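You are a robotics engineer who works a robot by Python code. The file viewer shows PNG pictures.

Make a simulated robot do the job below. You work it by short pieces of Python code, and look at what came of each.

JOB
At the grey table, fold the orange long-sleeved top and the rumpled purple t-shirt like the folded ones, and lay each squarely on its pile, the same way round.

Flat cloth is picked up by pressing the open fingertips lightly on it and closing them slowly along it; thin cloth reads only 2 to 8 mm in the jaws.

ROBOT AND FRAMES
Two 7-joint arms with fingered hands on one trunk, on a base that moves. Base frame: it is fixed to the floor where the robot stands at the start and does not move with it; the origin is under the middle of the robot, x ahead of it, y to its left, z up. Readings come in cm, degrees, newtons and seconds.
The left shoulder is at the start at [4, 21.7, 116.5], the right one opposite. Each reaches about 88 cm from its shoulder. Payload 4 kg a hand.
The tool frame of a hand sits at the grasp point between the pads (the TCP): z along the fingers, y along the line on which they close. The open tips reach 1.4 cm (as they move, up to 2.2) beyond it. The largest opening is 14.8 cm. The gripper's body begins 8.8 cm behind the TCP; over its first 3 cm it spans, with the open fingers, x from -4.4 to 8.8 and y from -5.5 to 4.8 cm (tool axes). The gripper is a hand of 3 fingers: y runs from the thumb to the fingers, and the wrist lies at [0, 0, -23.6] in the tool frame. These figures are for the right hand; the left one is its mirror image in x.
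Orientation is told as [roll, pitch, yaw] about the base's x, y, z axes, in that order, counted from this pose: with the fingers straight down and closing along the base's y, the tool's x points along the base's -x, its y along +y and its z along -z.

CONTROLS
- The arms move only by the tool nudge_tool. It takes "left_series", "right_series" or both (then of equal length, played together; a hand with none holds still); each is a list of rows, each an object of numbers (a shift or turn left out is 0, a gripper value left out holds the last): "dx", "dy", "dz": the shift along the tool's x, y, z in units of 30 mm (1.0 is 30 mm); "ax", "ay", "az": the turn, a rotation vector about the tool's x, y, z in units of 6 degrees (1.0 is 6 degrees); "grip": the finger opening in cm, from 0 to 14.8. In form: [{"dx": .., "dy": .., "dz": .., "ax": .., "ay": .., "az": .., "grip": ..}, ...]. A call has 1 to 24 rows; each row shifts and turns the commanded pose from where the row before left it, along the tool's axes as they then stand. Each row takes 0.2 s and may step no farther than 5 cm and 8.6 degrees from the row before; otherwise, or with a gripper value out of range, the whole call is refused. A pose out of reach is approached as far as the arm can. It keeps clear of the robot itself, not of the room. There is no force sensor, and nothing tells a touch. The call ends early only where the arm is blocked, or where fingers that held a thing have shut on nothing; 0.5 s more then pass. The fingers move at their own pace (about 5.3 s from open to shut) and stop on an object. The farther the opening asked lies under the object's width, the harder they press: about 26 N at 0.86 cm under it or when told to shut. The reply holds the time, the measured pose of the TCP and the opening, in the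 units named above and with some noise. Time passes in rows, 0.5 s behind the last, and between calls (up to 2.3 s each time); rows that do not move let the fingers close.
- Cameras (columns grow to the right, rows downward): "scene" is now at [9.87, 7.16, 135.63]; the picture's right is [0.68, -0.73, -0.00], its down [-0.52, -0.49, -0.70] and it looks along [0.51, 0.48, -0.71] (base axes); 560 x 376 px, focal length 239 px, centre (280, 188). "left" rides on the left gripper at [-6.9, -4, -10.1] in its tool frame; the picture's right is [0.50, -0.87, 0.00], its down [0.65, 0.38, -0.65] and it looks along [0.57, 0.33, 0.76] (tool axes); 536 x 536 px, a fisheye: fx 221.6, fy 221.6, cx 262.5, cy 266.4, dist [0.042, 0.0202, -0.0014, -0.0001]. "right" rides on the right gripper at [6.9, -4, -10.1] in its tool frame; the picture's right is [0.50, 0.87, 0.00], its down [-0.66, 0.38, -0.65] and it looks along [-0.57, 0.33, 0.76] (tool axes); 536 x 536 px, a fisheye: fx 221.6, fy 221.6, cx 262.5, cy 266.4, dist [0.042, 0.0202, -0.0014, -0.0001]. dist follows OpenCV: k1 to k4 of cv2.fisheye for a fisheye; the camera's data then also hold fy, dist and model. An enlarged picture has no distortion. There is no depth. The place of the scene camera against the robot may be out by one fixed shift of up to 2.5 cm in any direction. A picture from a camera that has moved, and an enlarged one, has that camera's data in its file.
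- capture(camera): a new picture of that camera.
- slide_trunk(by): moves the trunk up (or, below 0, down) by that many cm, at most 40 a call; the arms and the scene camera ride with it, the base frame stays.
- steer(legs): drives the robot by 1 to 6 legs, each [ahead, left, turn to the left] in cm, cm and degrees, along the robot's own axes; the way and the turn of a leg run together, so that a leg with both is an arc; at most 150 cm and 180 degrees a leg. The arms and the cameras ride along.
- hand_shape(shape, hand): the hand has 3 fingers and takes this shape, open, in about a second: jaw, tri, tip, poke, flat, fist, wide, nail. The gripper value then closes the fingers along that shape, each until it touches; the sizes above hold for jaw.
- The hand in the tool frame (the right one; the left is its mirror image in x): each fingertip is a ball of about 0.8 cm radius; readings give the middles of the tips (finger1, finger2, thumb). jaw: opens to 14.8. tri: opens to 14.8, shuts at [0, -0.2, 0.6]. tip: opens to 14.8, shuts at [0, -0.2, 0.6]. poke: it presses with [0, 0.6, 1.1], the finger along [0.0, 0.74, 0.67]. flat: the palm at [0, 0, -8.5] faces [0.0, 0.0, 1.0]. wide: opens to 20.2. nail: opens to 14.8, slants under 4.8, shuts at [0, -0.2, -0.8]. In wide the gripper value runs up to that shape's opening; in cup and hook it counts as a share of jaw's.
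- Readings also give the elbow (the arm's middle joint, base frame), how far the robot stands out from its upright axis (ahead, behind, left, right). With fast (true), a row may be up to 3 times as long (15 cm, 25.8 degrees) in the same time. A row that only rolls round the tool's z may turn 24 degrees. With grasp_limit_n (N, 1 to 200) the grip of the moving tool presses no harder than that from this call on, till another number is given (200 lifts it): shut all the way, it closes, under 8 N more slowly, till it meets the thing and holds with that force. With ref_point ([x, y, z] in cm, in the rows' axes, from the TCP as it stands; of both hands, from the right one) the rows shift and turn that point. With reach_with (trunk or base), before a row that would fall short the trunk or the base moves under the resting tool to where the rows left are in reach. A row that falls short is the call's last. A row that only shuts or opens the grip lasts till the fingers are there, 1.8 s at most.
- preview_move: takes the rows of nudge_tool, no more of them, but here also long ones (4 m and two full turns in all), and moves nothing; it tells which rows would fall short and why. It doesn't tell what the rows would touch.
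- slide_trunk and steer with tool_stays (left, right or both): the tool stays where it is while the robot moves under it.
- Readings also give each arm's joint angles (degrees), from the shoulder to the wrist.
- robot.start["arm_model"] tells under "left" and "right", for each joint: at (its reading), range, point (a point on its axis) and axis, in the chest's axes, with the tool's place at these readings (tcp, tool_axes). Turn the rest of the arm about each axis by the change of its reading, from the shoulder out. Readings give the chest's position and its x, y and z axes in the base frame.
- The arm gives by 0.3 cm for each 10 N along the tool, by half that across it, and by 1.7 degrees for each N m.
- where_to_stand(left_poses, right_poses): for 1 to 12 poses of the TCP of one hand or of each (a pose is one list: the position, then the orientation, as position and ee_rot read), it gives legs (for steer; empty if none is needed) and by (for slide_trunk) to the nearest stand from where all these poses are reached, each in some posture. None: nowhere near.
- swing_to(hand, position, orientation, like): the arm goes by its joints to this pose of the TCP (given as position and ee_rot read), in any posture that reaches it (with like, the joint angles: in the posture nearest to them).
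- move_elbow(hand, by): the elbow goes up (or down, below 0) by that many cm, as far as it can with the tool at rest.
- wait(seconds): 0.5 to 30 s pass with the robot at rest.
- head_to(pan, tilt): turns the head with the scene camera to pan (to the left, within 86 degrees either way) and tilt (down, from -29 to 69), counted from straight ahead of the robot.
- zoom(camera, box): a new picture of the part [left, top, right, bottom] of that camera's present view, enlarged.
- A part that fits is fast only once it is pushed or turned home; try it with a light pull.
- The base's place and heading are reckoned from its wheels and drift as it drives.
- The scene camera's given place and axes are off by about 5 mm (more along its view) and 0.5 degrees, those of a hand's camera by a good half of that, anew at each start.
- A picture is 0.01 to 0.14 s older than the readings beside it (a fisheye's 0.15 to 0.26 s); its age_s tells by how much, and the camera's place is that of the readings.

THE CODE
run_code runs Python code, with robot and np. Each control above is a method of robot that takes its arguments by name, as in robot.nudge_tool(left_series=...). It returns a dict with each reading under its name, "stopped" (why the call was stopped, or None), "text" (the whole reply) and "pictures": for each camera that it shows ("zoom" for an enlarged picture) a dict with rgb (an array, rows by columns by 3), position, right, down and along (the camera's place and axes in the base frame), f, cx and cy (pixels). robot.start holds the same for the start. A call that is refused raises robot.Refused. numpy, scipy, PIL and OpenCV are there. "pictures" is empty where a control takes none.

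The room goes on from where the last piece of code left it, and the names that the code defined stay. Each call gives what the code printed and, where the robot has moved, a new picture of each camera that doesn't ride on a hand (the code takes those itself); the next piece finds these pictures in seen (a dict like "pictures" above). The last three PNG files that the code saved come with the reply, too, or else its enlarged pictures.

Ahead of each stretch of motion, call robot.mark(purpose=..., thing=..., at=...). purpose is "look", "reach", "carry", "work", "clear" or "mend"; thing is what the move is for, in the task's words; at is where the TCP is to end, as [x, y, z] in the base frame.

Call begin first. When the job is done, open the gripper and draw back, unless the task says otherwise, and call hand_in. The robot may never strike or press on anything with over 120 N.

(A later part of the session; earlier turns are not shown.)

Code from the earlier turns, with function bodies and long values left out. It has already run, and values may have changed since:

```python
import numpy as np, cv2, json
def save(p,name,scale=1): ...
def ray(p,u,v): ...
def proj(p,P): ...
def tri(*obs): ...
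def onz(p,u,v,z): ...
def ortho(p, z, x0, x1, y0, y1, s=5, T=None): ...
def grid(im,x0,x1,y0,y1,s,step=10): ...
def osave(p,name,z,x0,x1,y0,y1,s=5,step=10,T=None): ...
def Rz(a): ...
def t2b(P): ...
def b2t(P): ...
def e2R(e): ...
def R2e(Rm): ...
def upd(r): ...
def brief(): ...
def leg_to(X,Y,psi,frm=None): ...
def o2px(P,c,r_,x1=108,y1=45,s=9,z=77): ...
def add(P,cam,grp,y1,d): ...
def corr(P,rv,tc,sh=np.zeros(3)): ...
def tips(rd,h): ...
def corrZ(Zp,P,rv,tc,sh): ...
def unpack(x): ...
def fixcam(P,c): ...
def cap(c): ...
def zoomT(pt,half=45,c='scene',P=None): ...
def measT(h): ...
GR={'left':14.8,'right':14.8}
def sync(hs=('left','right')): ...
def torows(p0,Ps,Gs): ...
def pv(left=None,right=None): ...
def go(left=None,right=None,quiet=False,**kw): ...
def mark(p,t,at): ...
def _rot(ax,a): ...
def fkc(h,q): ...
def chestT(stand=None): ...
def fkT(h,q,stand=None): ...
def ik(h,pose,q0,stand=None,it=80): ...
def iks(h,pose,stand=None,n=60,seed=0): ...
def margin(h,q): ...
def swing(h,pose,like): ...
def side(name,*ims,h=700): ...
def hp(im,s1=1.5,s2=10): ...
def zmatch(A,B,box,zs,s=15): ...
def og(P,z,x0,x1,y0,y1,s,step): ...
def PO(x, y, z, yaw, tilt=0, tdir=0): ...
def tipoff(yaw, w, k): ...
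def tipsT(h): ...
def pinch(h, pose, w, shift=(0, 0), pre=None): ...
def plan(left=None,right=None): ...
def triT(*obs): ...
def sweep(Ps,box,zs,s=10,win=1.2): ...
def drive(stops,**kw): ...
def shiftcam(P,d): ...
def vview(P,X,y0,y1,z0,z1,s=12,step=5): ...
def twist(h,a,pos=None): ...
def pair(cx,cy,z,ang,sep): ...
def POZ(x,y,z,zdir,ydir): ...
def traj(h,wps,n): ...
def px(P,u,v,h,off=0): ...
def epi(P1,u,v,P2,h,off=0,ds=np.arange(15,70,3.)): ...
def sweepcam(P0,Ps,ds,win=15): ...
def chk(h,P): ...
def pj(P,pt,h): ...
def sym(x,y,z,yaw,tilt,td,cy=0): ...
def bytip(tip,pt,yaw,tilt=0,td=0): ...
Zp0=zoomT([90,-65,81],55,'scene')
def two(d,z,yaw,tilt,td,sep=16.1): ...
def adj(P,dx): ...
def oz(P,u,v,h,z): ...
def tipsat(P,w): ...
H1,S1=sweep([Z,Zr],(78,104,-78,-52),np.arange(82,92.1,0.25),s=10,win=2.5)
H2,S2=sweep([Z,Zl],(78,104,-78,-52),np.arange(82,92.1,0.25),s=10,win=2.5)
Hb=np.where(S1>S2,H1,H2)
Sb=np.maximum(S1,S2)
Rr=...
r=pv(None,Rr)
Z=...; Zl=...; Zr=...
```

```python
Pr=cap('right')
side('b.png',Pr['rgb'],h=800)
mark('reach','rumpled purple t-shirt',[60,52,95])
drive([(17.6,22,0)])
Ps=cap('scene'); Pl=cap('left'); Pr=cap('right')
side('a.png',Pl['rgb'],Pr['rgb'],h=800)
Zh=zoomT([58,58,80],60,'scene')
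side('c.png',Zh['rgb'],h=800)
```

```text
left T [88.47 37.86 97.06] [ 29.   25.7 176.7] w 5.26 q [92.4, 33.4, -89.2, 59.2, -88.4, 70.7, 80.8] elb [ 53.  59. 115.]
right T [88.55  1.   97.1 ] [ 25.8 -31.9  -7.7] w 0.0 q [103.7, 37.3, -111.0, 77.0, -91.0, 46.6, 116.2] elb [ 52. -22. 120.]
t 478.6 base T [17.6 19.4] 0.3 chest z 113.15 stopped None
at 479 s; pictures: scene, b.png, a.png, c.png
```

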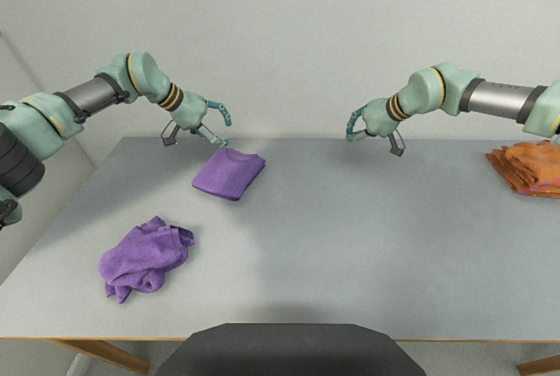

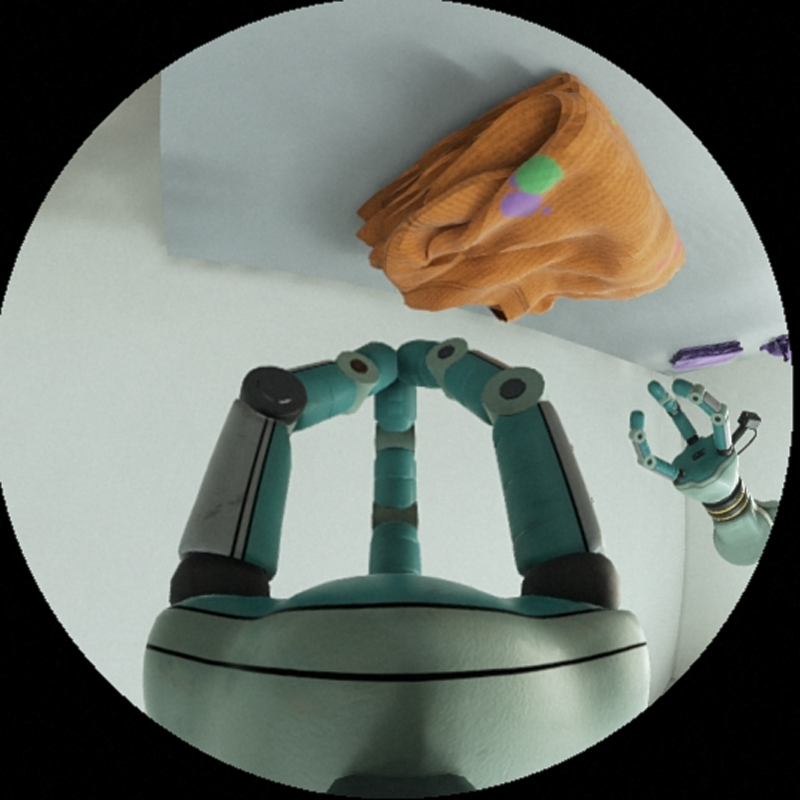

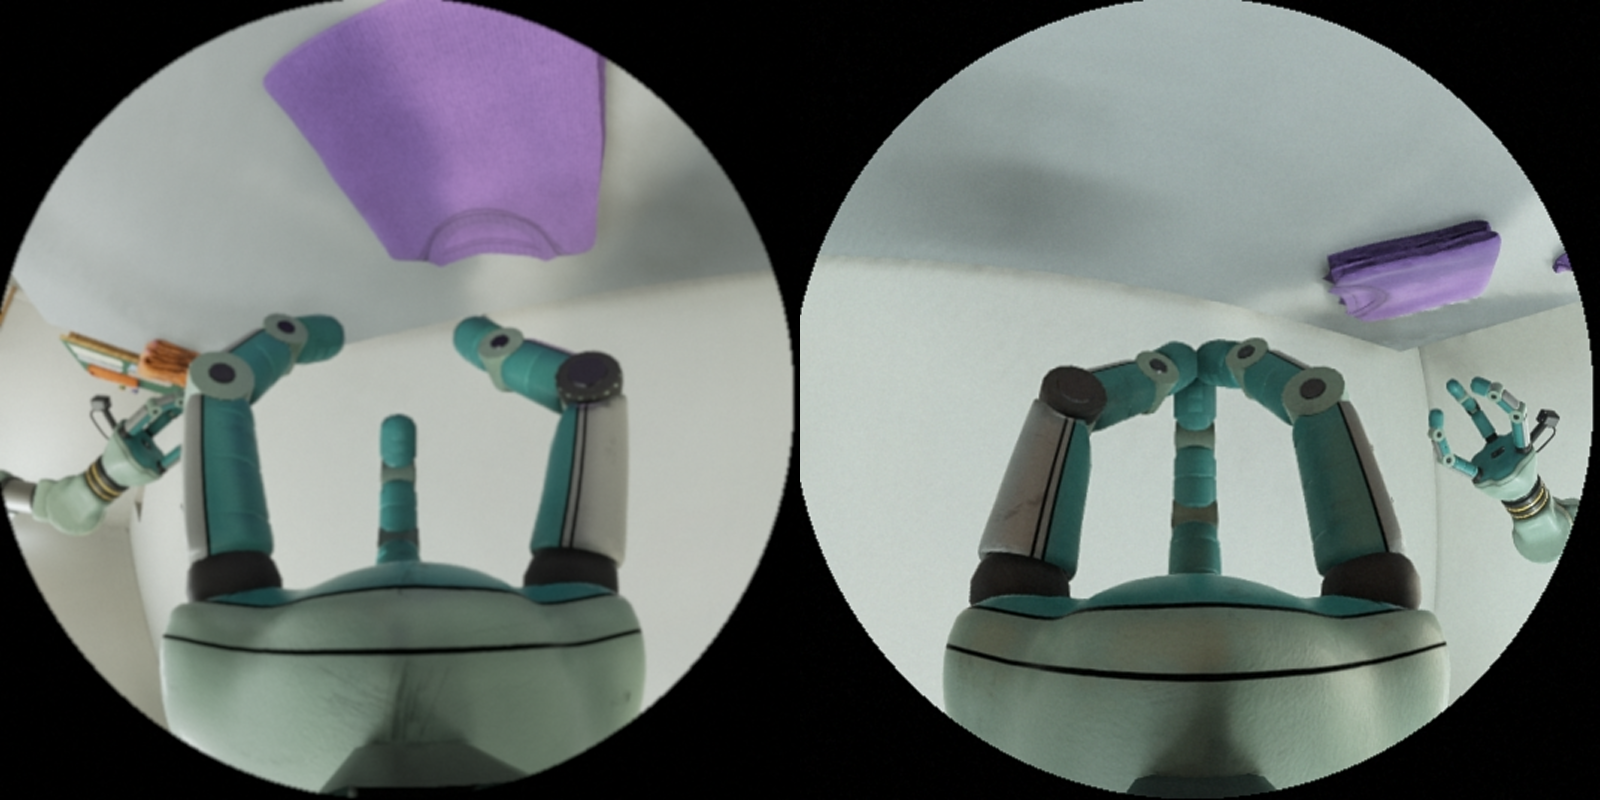

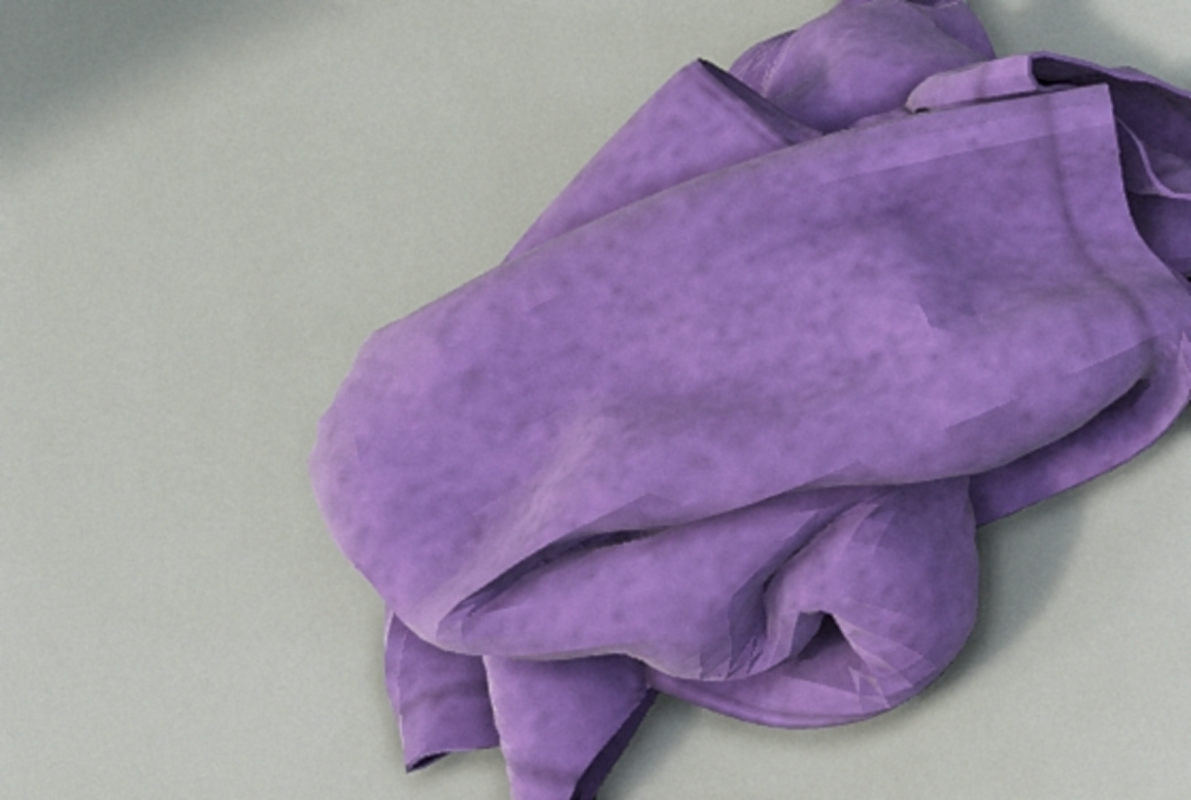

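```python
Zp=zoomT([91,36,80],50,'scene'); Zpl=zoomT([91,36,80],150,'left'); Zpr=zoomT([91,36,80],55,'right')
H,S=sweep([Zp,Zpl],(78,104,22,50),np.arange(78,84.1,0.25),s=10,win=2.5)
print(np.where(S>0.3,H,0)[10::20,10::20].round(1))
side('a.png',og(Zp,81,74,108,18,54,22,2),og(Zpl,81,74,108,18,54,22,2),h=748)
Zh=zoomT([59,55,80],80,'scene')
side('c.png',Zh['rgb'],h=800)
side('b.png',Zpr['rgb'],og(Ps,78.2,36,120,-70,100,5,10),h=500)
```

```text
[[78.   0.   0.   0.   0.  79.  82.  82.  78.  78.  78.   0.   0.   0. ]
 [78.5 78.5  0.   0.   0.  81.5 83.  83.  78.  78.5  0.   0.   0.   0. ]
 [79.  79.2 79.2  0.  81.8 81.8 83.5 83.8  0.   0.  83.5 82.2  0.   0. ]
 [79.8 80.2  0.   0.  82.  82.2 83.8 84.  80.  80.2 82.2 82.8 82.8 80.8]
 [80.2 80.5 80.2  0.  82.5 82.5 79.2  0.  80.  80.2 83.  79.8 80.  80. ]
 [80.5 80.8 80.8  0.   0.  80.8 80.5 80.5  0.  83.5 79.8 79.8 79.8 79.8]
 [80.2 80.5 80.8  0.   0.  81.5 81.  81.   0.  80.  80.  80.  80.   0. ]
 [ 0.  80.5  0.   0.   0.  81.  81.  81.   0.  80.2 80.2 80.2 80.   0. ]
 [ 0.   0.   0.   0.  80.8 81.  81.5 81.5  0.  80.2 80.2 80.2 80.2 79. ]
 [ 0.   0.   0.  78.  78.2 81.8 81.5  0.  80.5 80.5 80.2 80.2  0.  78. ]
 [ 0.   0.   0.  78.   0.   0.  81.8  0.  80.8 80.5 80.5 80.2 83.2 78.2]
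 [ 0.   0.  78.  78.8  0.   0.   0.   0.  80.8 80.8 80.5 80.5  0.  78.5]
 [ 0.   0.   0.   0.   0.   0.   0.  78.  79.  80.5 80.5 81.  82.  83.5]]
at 479 s; pictures: a.png, c.png, b.png
```

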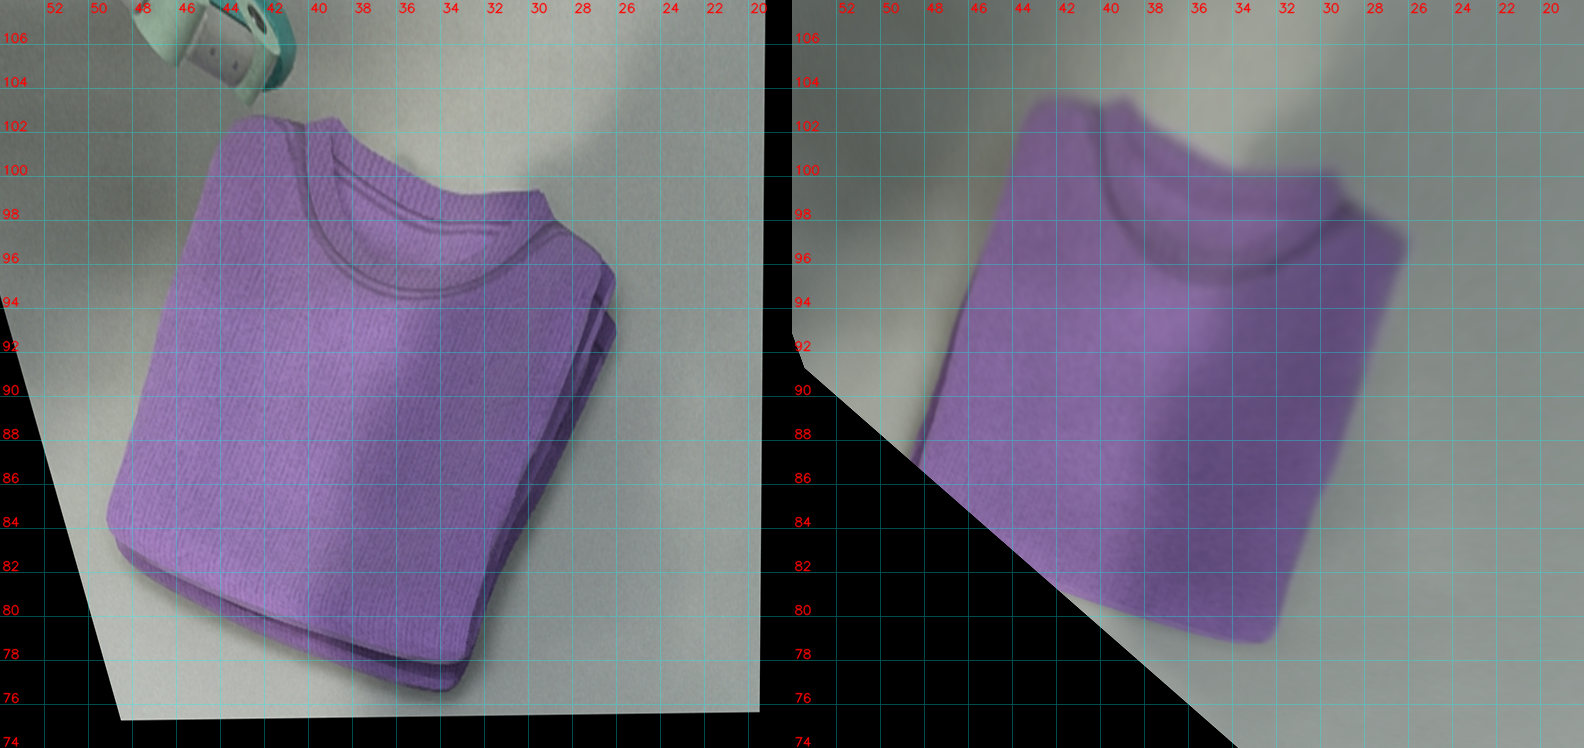

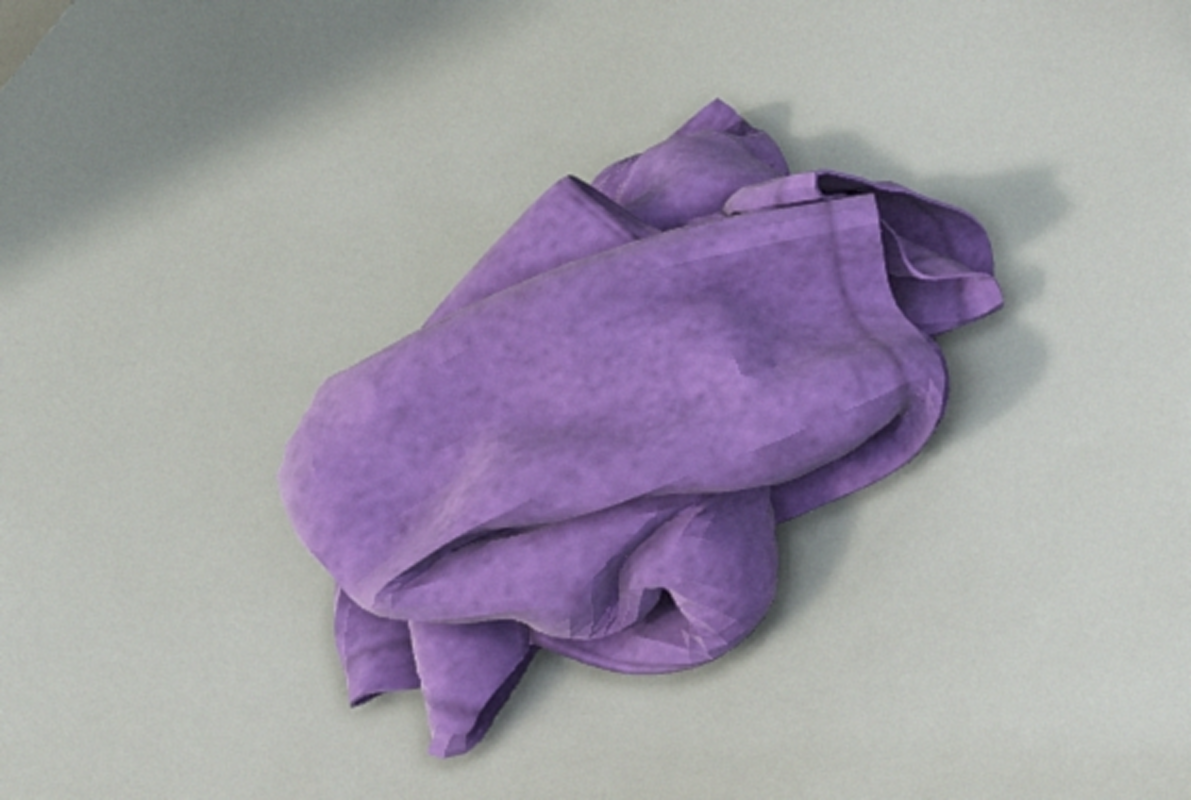

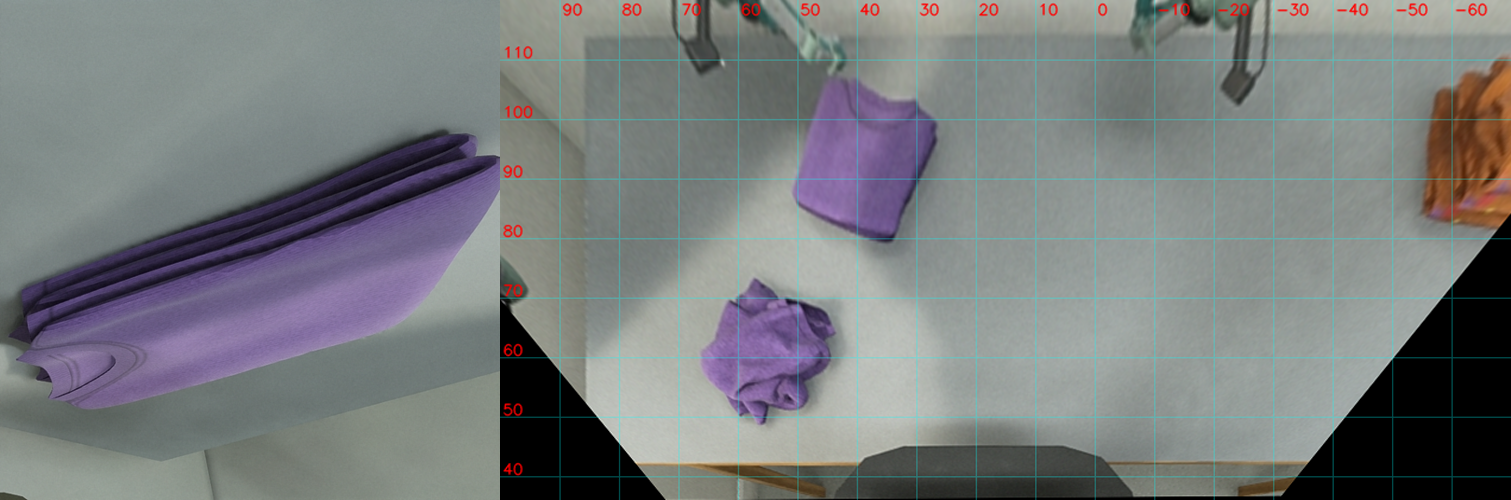

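```python
mark('reach','rumpled purple t-shirt',[58,57,97])
L=[(7,PO(72,50,99,150,18,-45),5.0)]
go(L,None,quiet=True)
Zh1=zoomT([60,55,80],120,'left')
L=[(7,PO(57,56,97,120,0,0),5.0)]
go(L,None)
Zh2=zoomT([60,56,80],130,'left'); Pl=cap('left')
side('a.png',Zh1['rgb'],Zh2['rgb'],h=850)
side('b.png',og(Zh1,81,44,78,40,72,24,2),og(Zh2,81,44,78,40,72,24,2),h=816)
```

```text
left T [56.95 55.81 97.04] [  0.    0.  120.2] w 5.26 q [122.0, 68.2, -114.9, 118.3, -112.3, 108.0, 42.8] elb [ 35.  74. 121.]
right T [88.53  1.01 97.09] [ 25.8 -31.8  -7.8] w 0.0 q [103.5, 37.1, -110.9, 76.6, -90.8, 46.7, 115.9] elb [ 52. -22. 119.]
t 483.3 base T [17.6 19.4] 0.3 chest z 113.14 stopped None
left err [-0.05 -0.19  0.04  0.    0.    0.2 ] tips [[-2.92, 1.71, 0.56], [2.9, 1.69, 0.59], [0.02, -3.37, 0.56]]
at 483 s; pictures: scene, a.png, b.png
```

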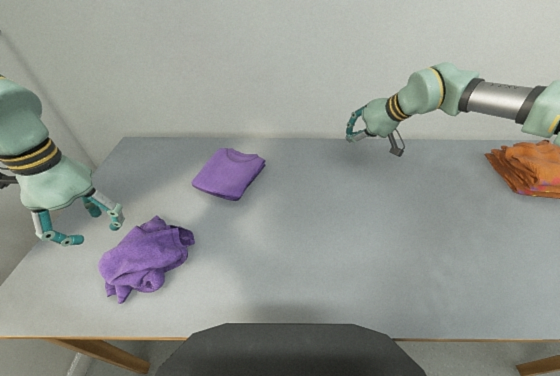

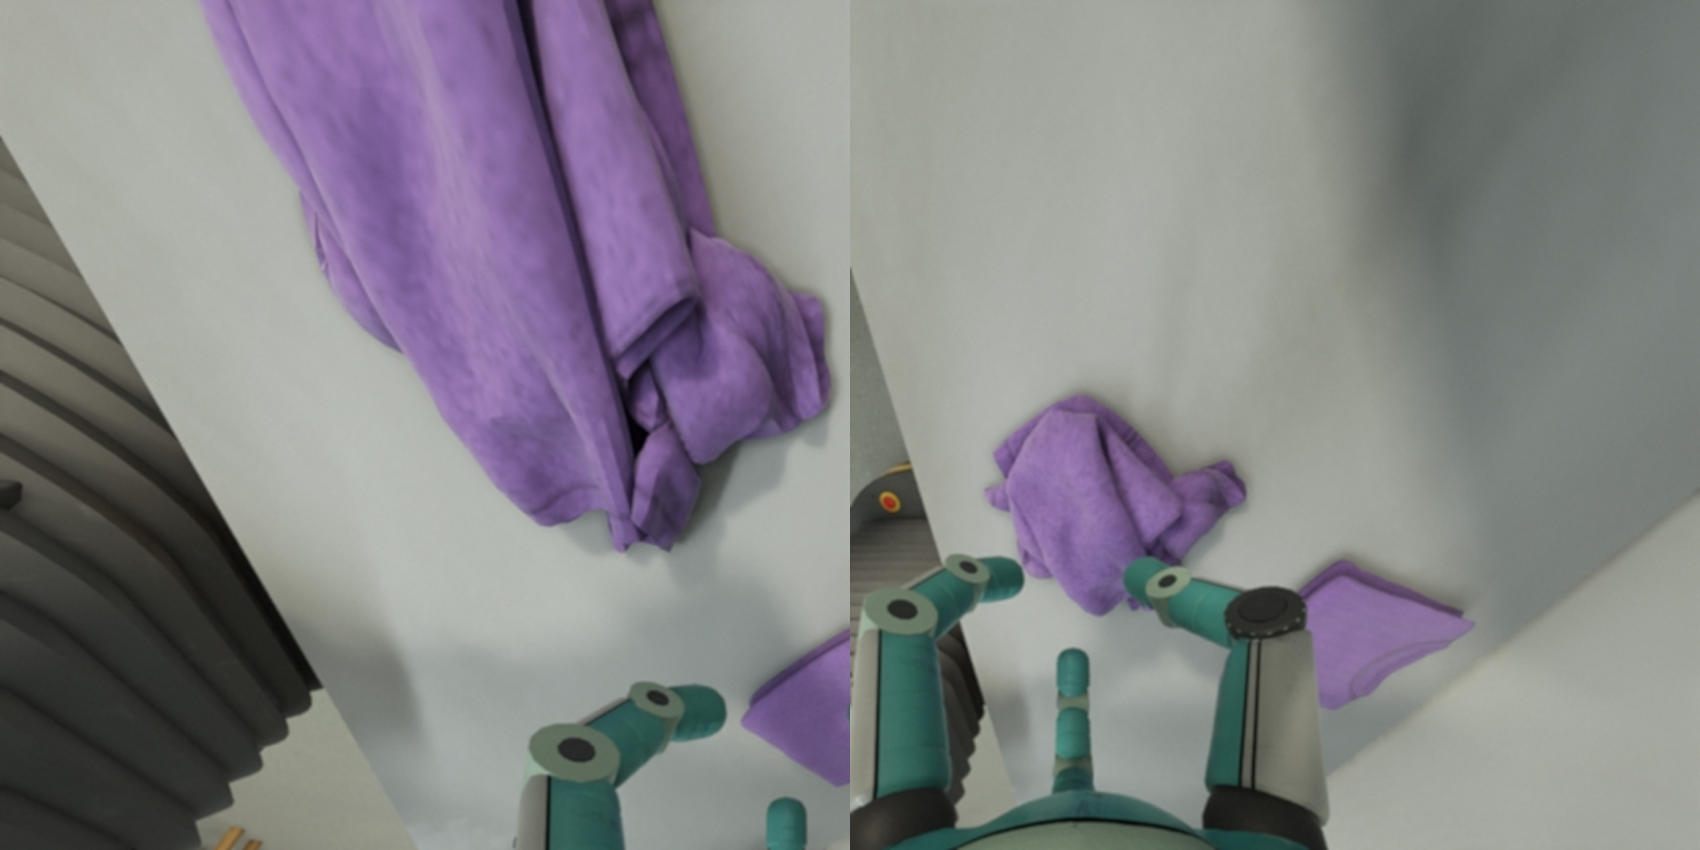

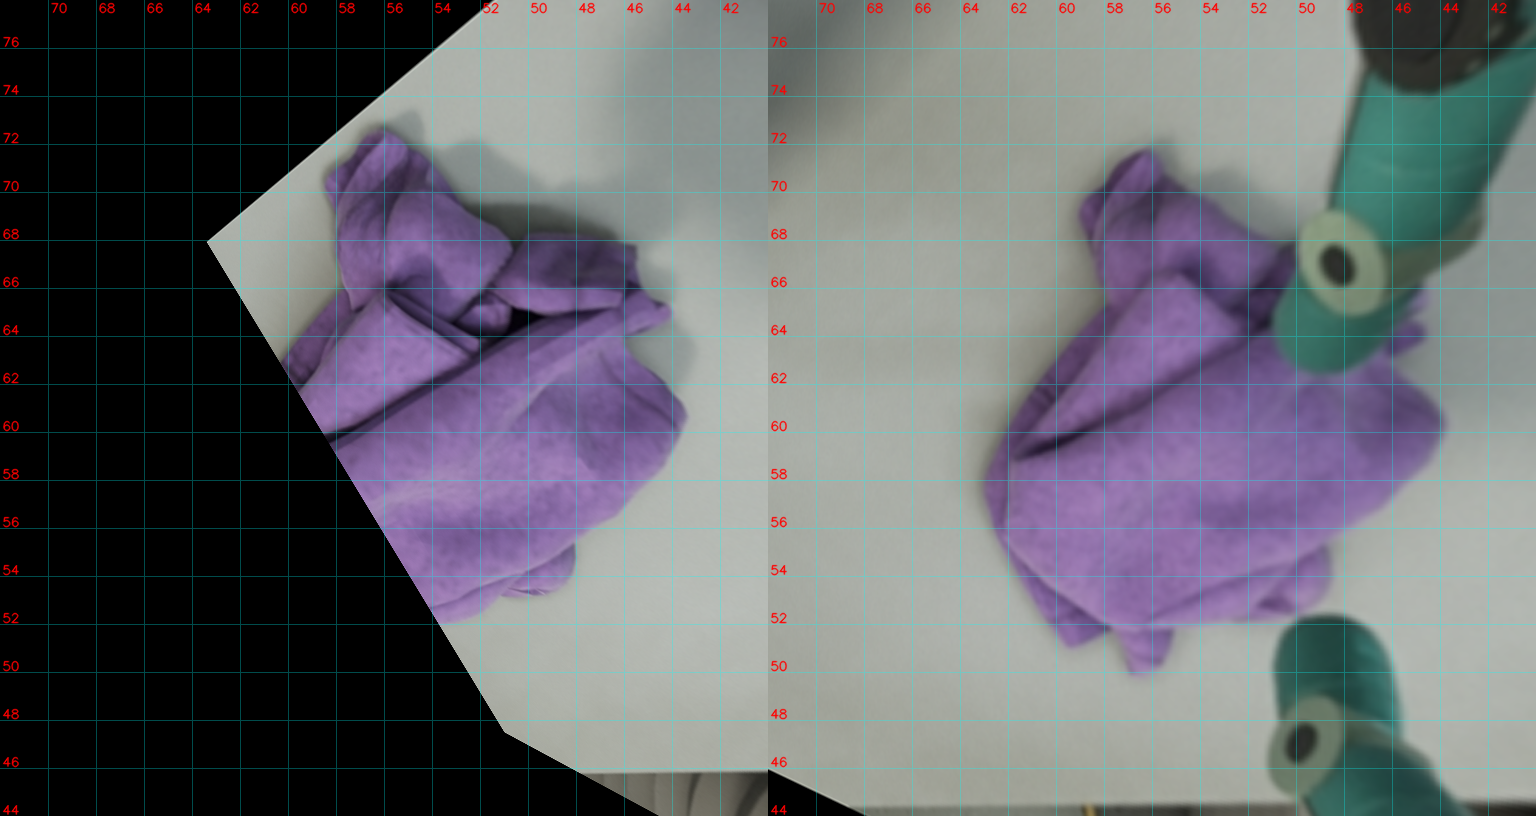

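```python
A=zoomT([68,56,80],32,'left'); B=zoomT([53,58,79],32,'left'); Cc=zoomT([61,61,79],32,'left')
side('a.png',A['rgb'],B['rgb'],Cc['rgb'],h=620)
A2=zoomT([68,56,80],25,'scene'); B2=zoomT([52,57,79],30,'scene')
side('b.png',A2['rgb'],B2['rgb'],h=600)
D=zoomT([60,55,80],30,'right')
side('c.png',D['rgb'],h=700)
```

```text
at 483 s; pictures: a.png, b.png, c.png
```

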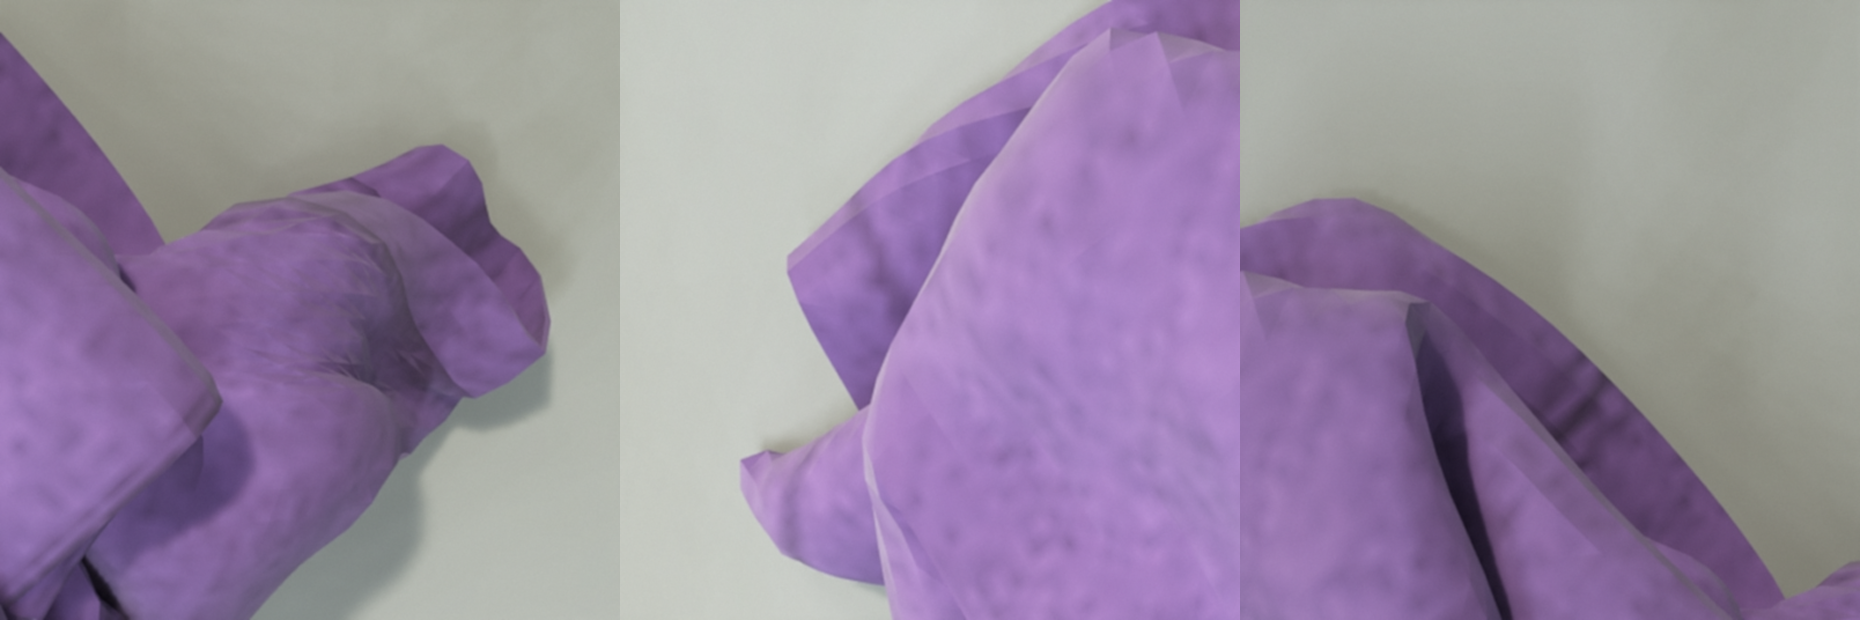

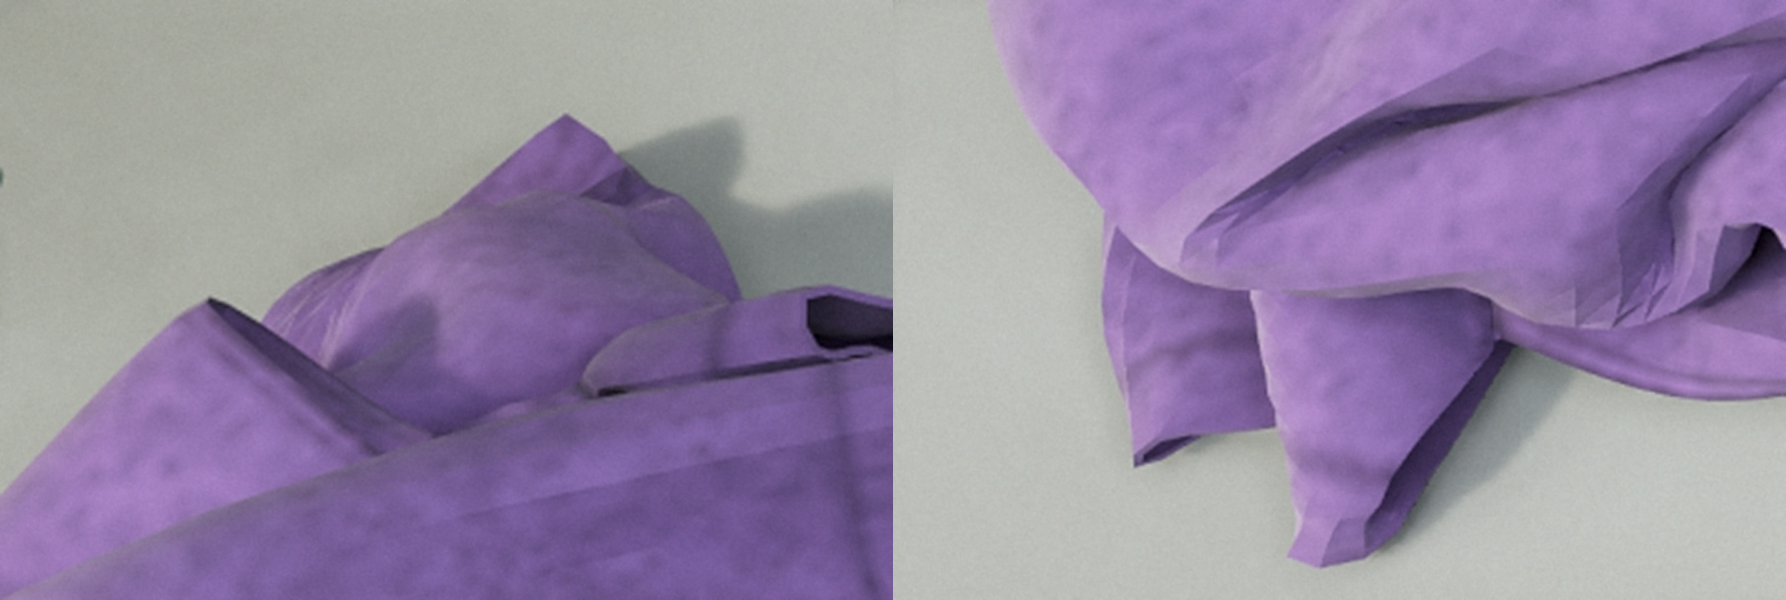

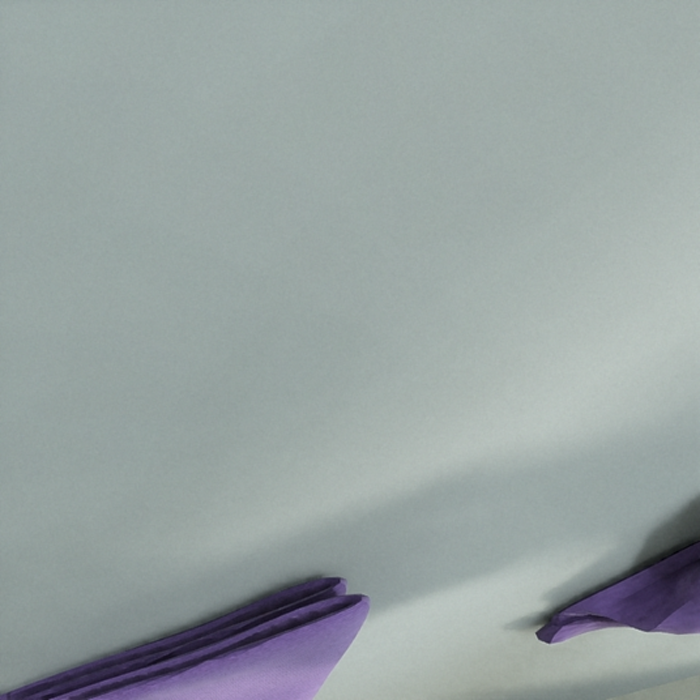

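```python
print('seam edge',oz(Cc,350,358,620,78.5),oz(Cc,365,375,620,78.5),'seam inner',oz(Cc,320,450,620,78.5))
print('flap corner',triT(px(A,220,402,620),px(A2,210,300,600)))
print('collar tip',triT(px(A,548,345,620),px(A2,567,115,600)))
print('sleeve corner',triT(px(B,168,262,620),px(B2,243,465,600)))
print('sleeve corner2',triT(px(B,122,465,620),px(B2,400,555,600)))
print('top corner',triT(px(Cc,180,302,620),px(Zh,325,380,800)))
Zb=zoomT([61,59,79],55,'left')
H,S=sweep([Zb,Zh1],(54,70,52,66),np.arange(78,85.1,0.25),s=12,win=1.6)
print(np.where(S>0.4,H,0)[6::12,6::12].round(1))
side('a.png',og(Zb,78.5,50,74,50,70,36,2),h=864)
print(b2t(Zb['position']))
```

```text
seam edge [62.1 60.8 78.5] [62.4 60.6 78.5] seam inner [61.8 59.5 78.5]
flap corner (array([65.2, 56.6, 84.6]), [0.27, 0.27])
collar tip (array([72.3, 56. , 79.8]), [0.25, 0.25])
sleeve corner (array([50.2, 59.3, 78.3]), [0.34, 0.34])
sleeve corner2 (array([48.9, 56.3, 78.3]), [0.34, 0.34])
top corner (array([58.5, 62.1, 82.9]), [0.35, 0.35])
[[ 0.  81.2 80.5 79.5 78.5 78.5 78.  78.  78.  80.2 80.8 80.2  0.   0. ]
 [ 0.   0.  81.  80.2 78.8 78.5 78.  78.2 78.2 81.  81.2 81.2  0.   0. ]
 [ 0.   0.   0.  80.8 80.2 78.5 78.5 78.8 79.2 81.8 82.  82.  81.8  0. ]
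 [ 0.   0.   0.   0.  78.  78.  78.  79.2 79.5 82.8 83.  82.5  0.   0. ]
 [ 0.   0.   0.   0.   0.   0.  78.  78.  80.  84.  84.   0.   0.   0. ]
 [ 0.   0.   0.   0.   0.   0.  78.  78.  80.5 84.2 84.  83.8  0.   0. ]
 [ 0.   0.   0.   0.   0.   0.  78.  78.  80.8 83.8 83.8 83.5 83.5  0. ]
 [ 0.   0.   0.   0.   0.   0.  81.2 81.2 83.5 83.5 83.5 83.5  0.   0. ]
 [ 0.   0.   0.   0.   0.   0.   0.  83.2 83.5 83.5 83.5  0.   0.   0. ]
 [ 0.   0.   0.   0.   0.   0.   0.   0.  83.2 83.2 83.2  0.   0.   0. ]
 [ 0.   0.   0.   0.   0.   0.   0.   0.   0.  83.2  0.   0.   0.   0. ]
 [ 0.   0.   0.   0.   0.   0.   0.   0.   0.   0.   0.  82.8  0.   0. ]
 [ 0.   0.   0.   0.   0.   0.   0.   0.   0.   0.   0.   0.   0.   0. ]
 [ 0.   0.   0.   0.   0.   0.   0.   0.   0.   0.   0.   0.   0.   0. ]
 [ 0.   0.   0.   0.   0.   0.   0.   0.   0.   0.   0.   0.   0.   0. ]
 [ 0.   0.   0.   0.   0.   0.   0.   0.   0.   0.   0.   0.   0.   0. ]]
[ 56.78828297  63.65501757 107.32561593]
at 483 s; pictures: a.png
```

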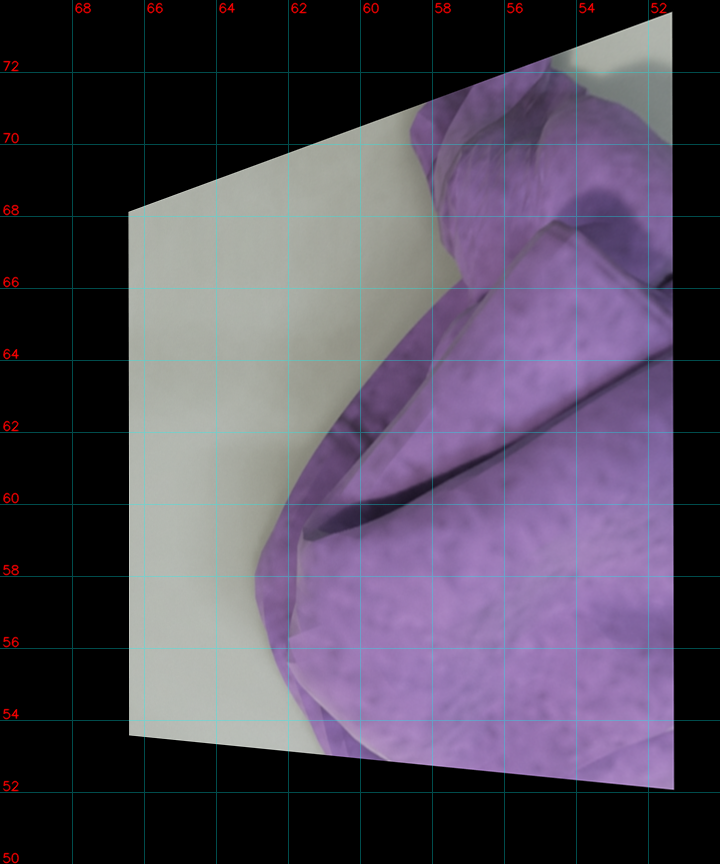

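```python
mark('reach','purple t-shirt, shoulder point',[61.4,59.6,79.5])
L=[(6,PO(64,64,88,140),4.0),(10,PO(65,64.8,80.6,145),4.0)]
r=pv(L,None)
if 'every row' in r['text']:
    go(L,None)
    Zb=zoomT([62,60,80],110,'left')
    side('a.png',Zb['rgb'],h=850)
    side('b.png',og(Zb,78.5,52,72,50,70,36,2),h=720)
    print(b2t(Zb['position']))
```

```text
left max step 3.2 max turn 4.6
every row is in reach
left fingertips at the last pose, as now bent (base frame): [[29.1, 84.6, 80.0], [34.8, 83.6, 80.0], [32.9, 89.1, 80.0]]
left T [64.93 64.66 80.6 ] [  0.   -0.2 144.9] w 4.0 q [96.4, 63.9, -116.0, 90.3, -111.0, 82.7, 56.1] elb [ 40.  73. 114.]
right T [88.52  1.03 97.13] [ 25.8 -31.9  -7.7] w 0.0 q [103.6, 37.2, -110.9, 76.8, -90.8, 46.7, 116.0] elb [ 52. -22. 119.]
t 485.8 base T [17.6 19.4] 0.3 chest z 113.09 stopped None
left err [-0.07 -0.14  0.    0.   -0.2  -0.1 ] tips [[-2.44, 1.39, 0.61], [2.39, 1.39, 0.5], [0.0, -2.78, 0.61]]
[61.51223728 71.67871568 90.91605612]
at 486 s; pictures: scene, a.png, b.png
```

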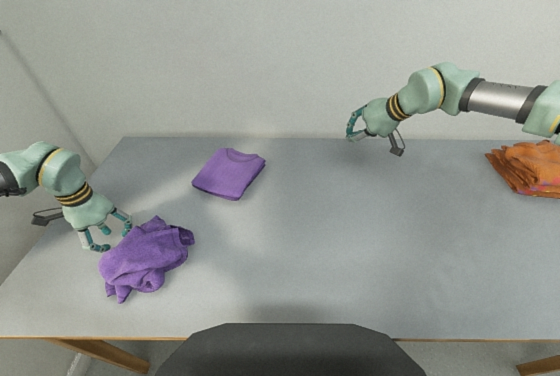

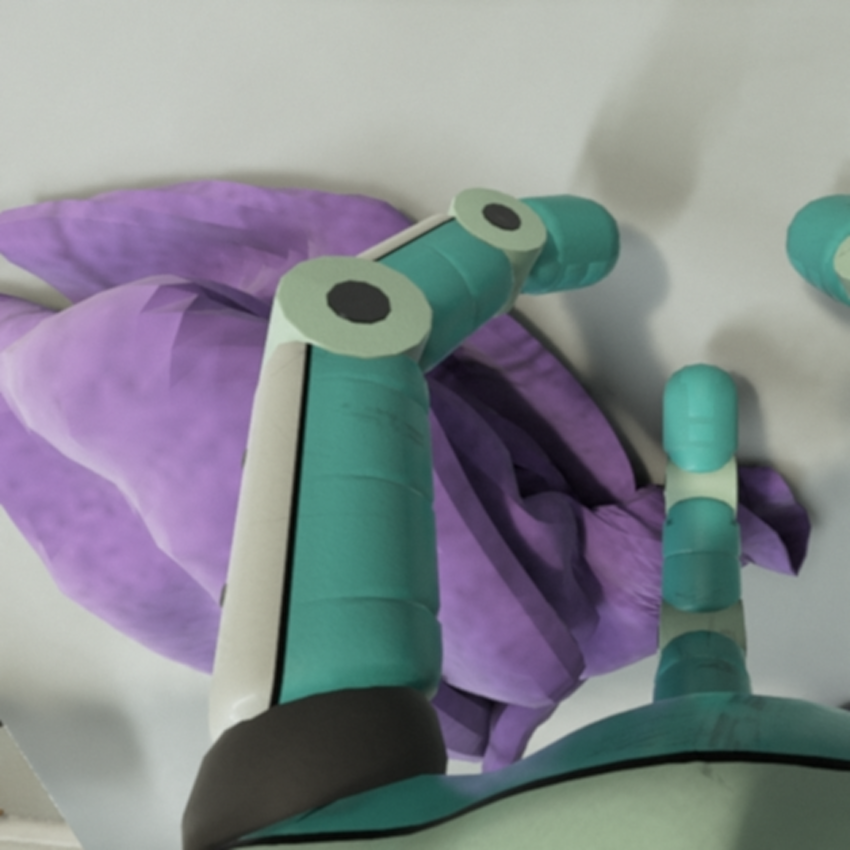

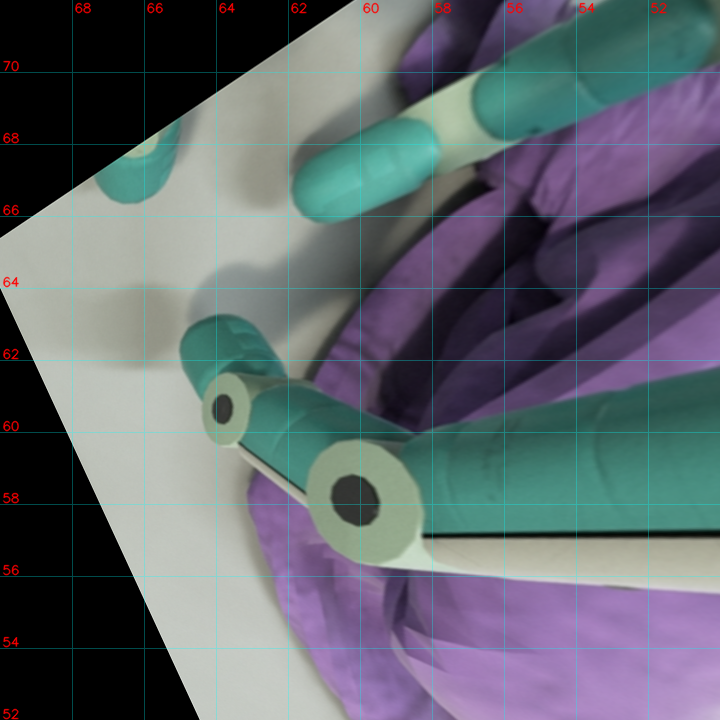

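```python
L=[(2,PO(64,63.4,81.0,145),4.0),(6,PO(61.6,59.85,80.9,145),4.0),(9,PO(61.6,59.85,79.5,145),4.0)]
go(L,None)
Zb=zoomT([61.6,59.8,79],70,'left')
side('a.png',Zb['rgb'],h=850)
print(tipsT('left'))
```

```text
left T [61.58 59.7  79.71] [  0.   -0.2 144.9] w 4.02 q [95.0, 65.2, -115.2, 103.4, -116.5, 82.2, 69.3] elb [ 39.  73. 114.]
right T [88.52  1.01 97.11] [ 25.8 -31.9  -7.7] w 0.0 q [103.6, 37.1, -110.9, 76.7, -90.8, 46.7, 116.0] elb [ 52. -22. 119.]
t 487.8 base T [17.6 19.4] 0.3 chest z 113.1 stopped None
left err [-0.02 -0.15  0.21  0.   -0.2  -0.1 ] tips [[-2.44, 1.39, 0.61], [2.34, 1.36, 0.52], [0.0, -2.78, 0.61]]
[[58.8 60.  79.1]
 [62.7 57.2 79.2]
 [63.2 62.  79.1]]
at 488 s; pictures: scene, a.png
```

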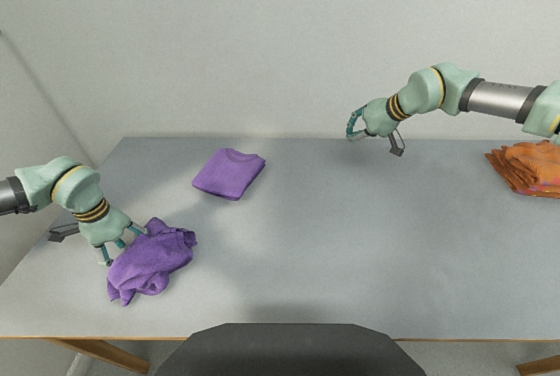

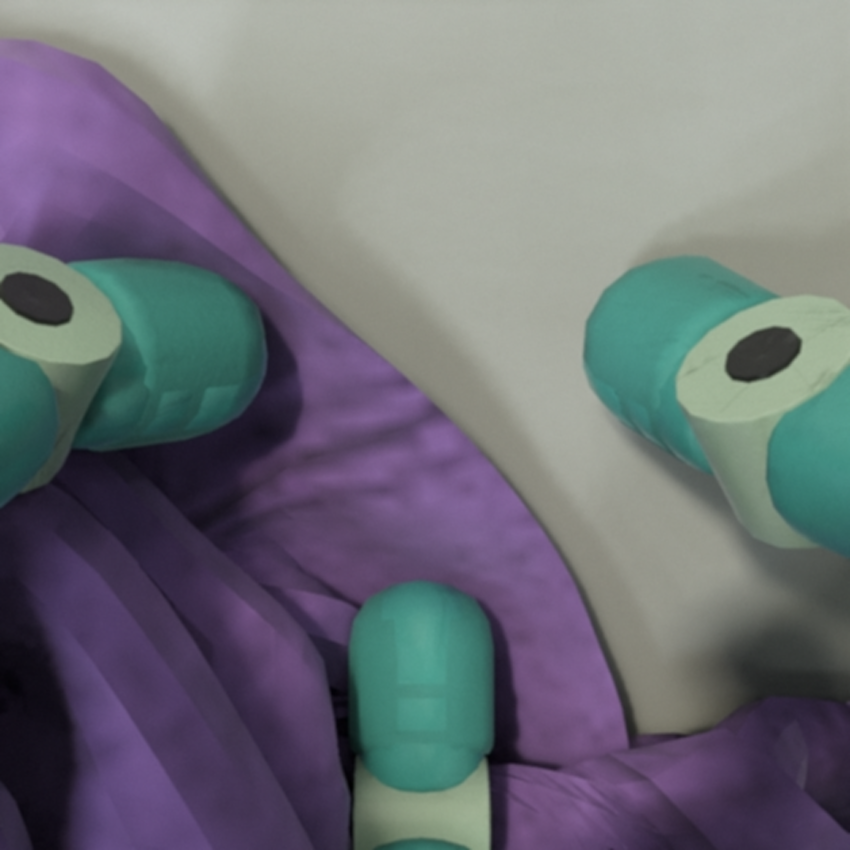

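```python
L=[(1,PO(61.5,59.7,80.3,146),4.0),(3,PO(61.0,59.1,80.3,150),4.0),(5,PO(61.0,59.1,79.5,150),4.0)]
go(L,None,quiet=True)
Zb0=zoomT([61,59.1,79],70,'left')
go(pinch('left',PO(61,59.1,79.5,150),4.0,(-0.2,-0.3)),None); GR['left']=0
Zb=zoomT([60.8,58.8,79],70,'left')
side('a.png',Zb0['rgb'],Zb['rgb'],h=750)
```

```text
left T [60.89 58.65 79.77] [  0.1   0.1 149.9] w 0.0 q [94.3, 65.5, -114.1, 106.0, -117.8, 82.7, 76.6] elb [ 39.  73. 113.]
right T [88.5   1.   97.12] [ 25.8 -31.9  -7.8] w 0.0 q [103.6, 37.1, -110.9, 76.7, -90.8, 46.7, 115.9] elb [ 52. -22. 119.]
t 495.6 base T [17.6 19.4] 0.3 chest z 113.1 stopped None
left err [ 0.09 -0.15  0.27  0.1   0.1  -0.1 ] tips [[-0.95, 0.7, 0.66], [0.94, 0.7, 0.63], [-0.01, -0.35, 0.63]]
at 496 s; pictures: scene, a.png
```

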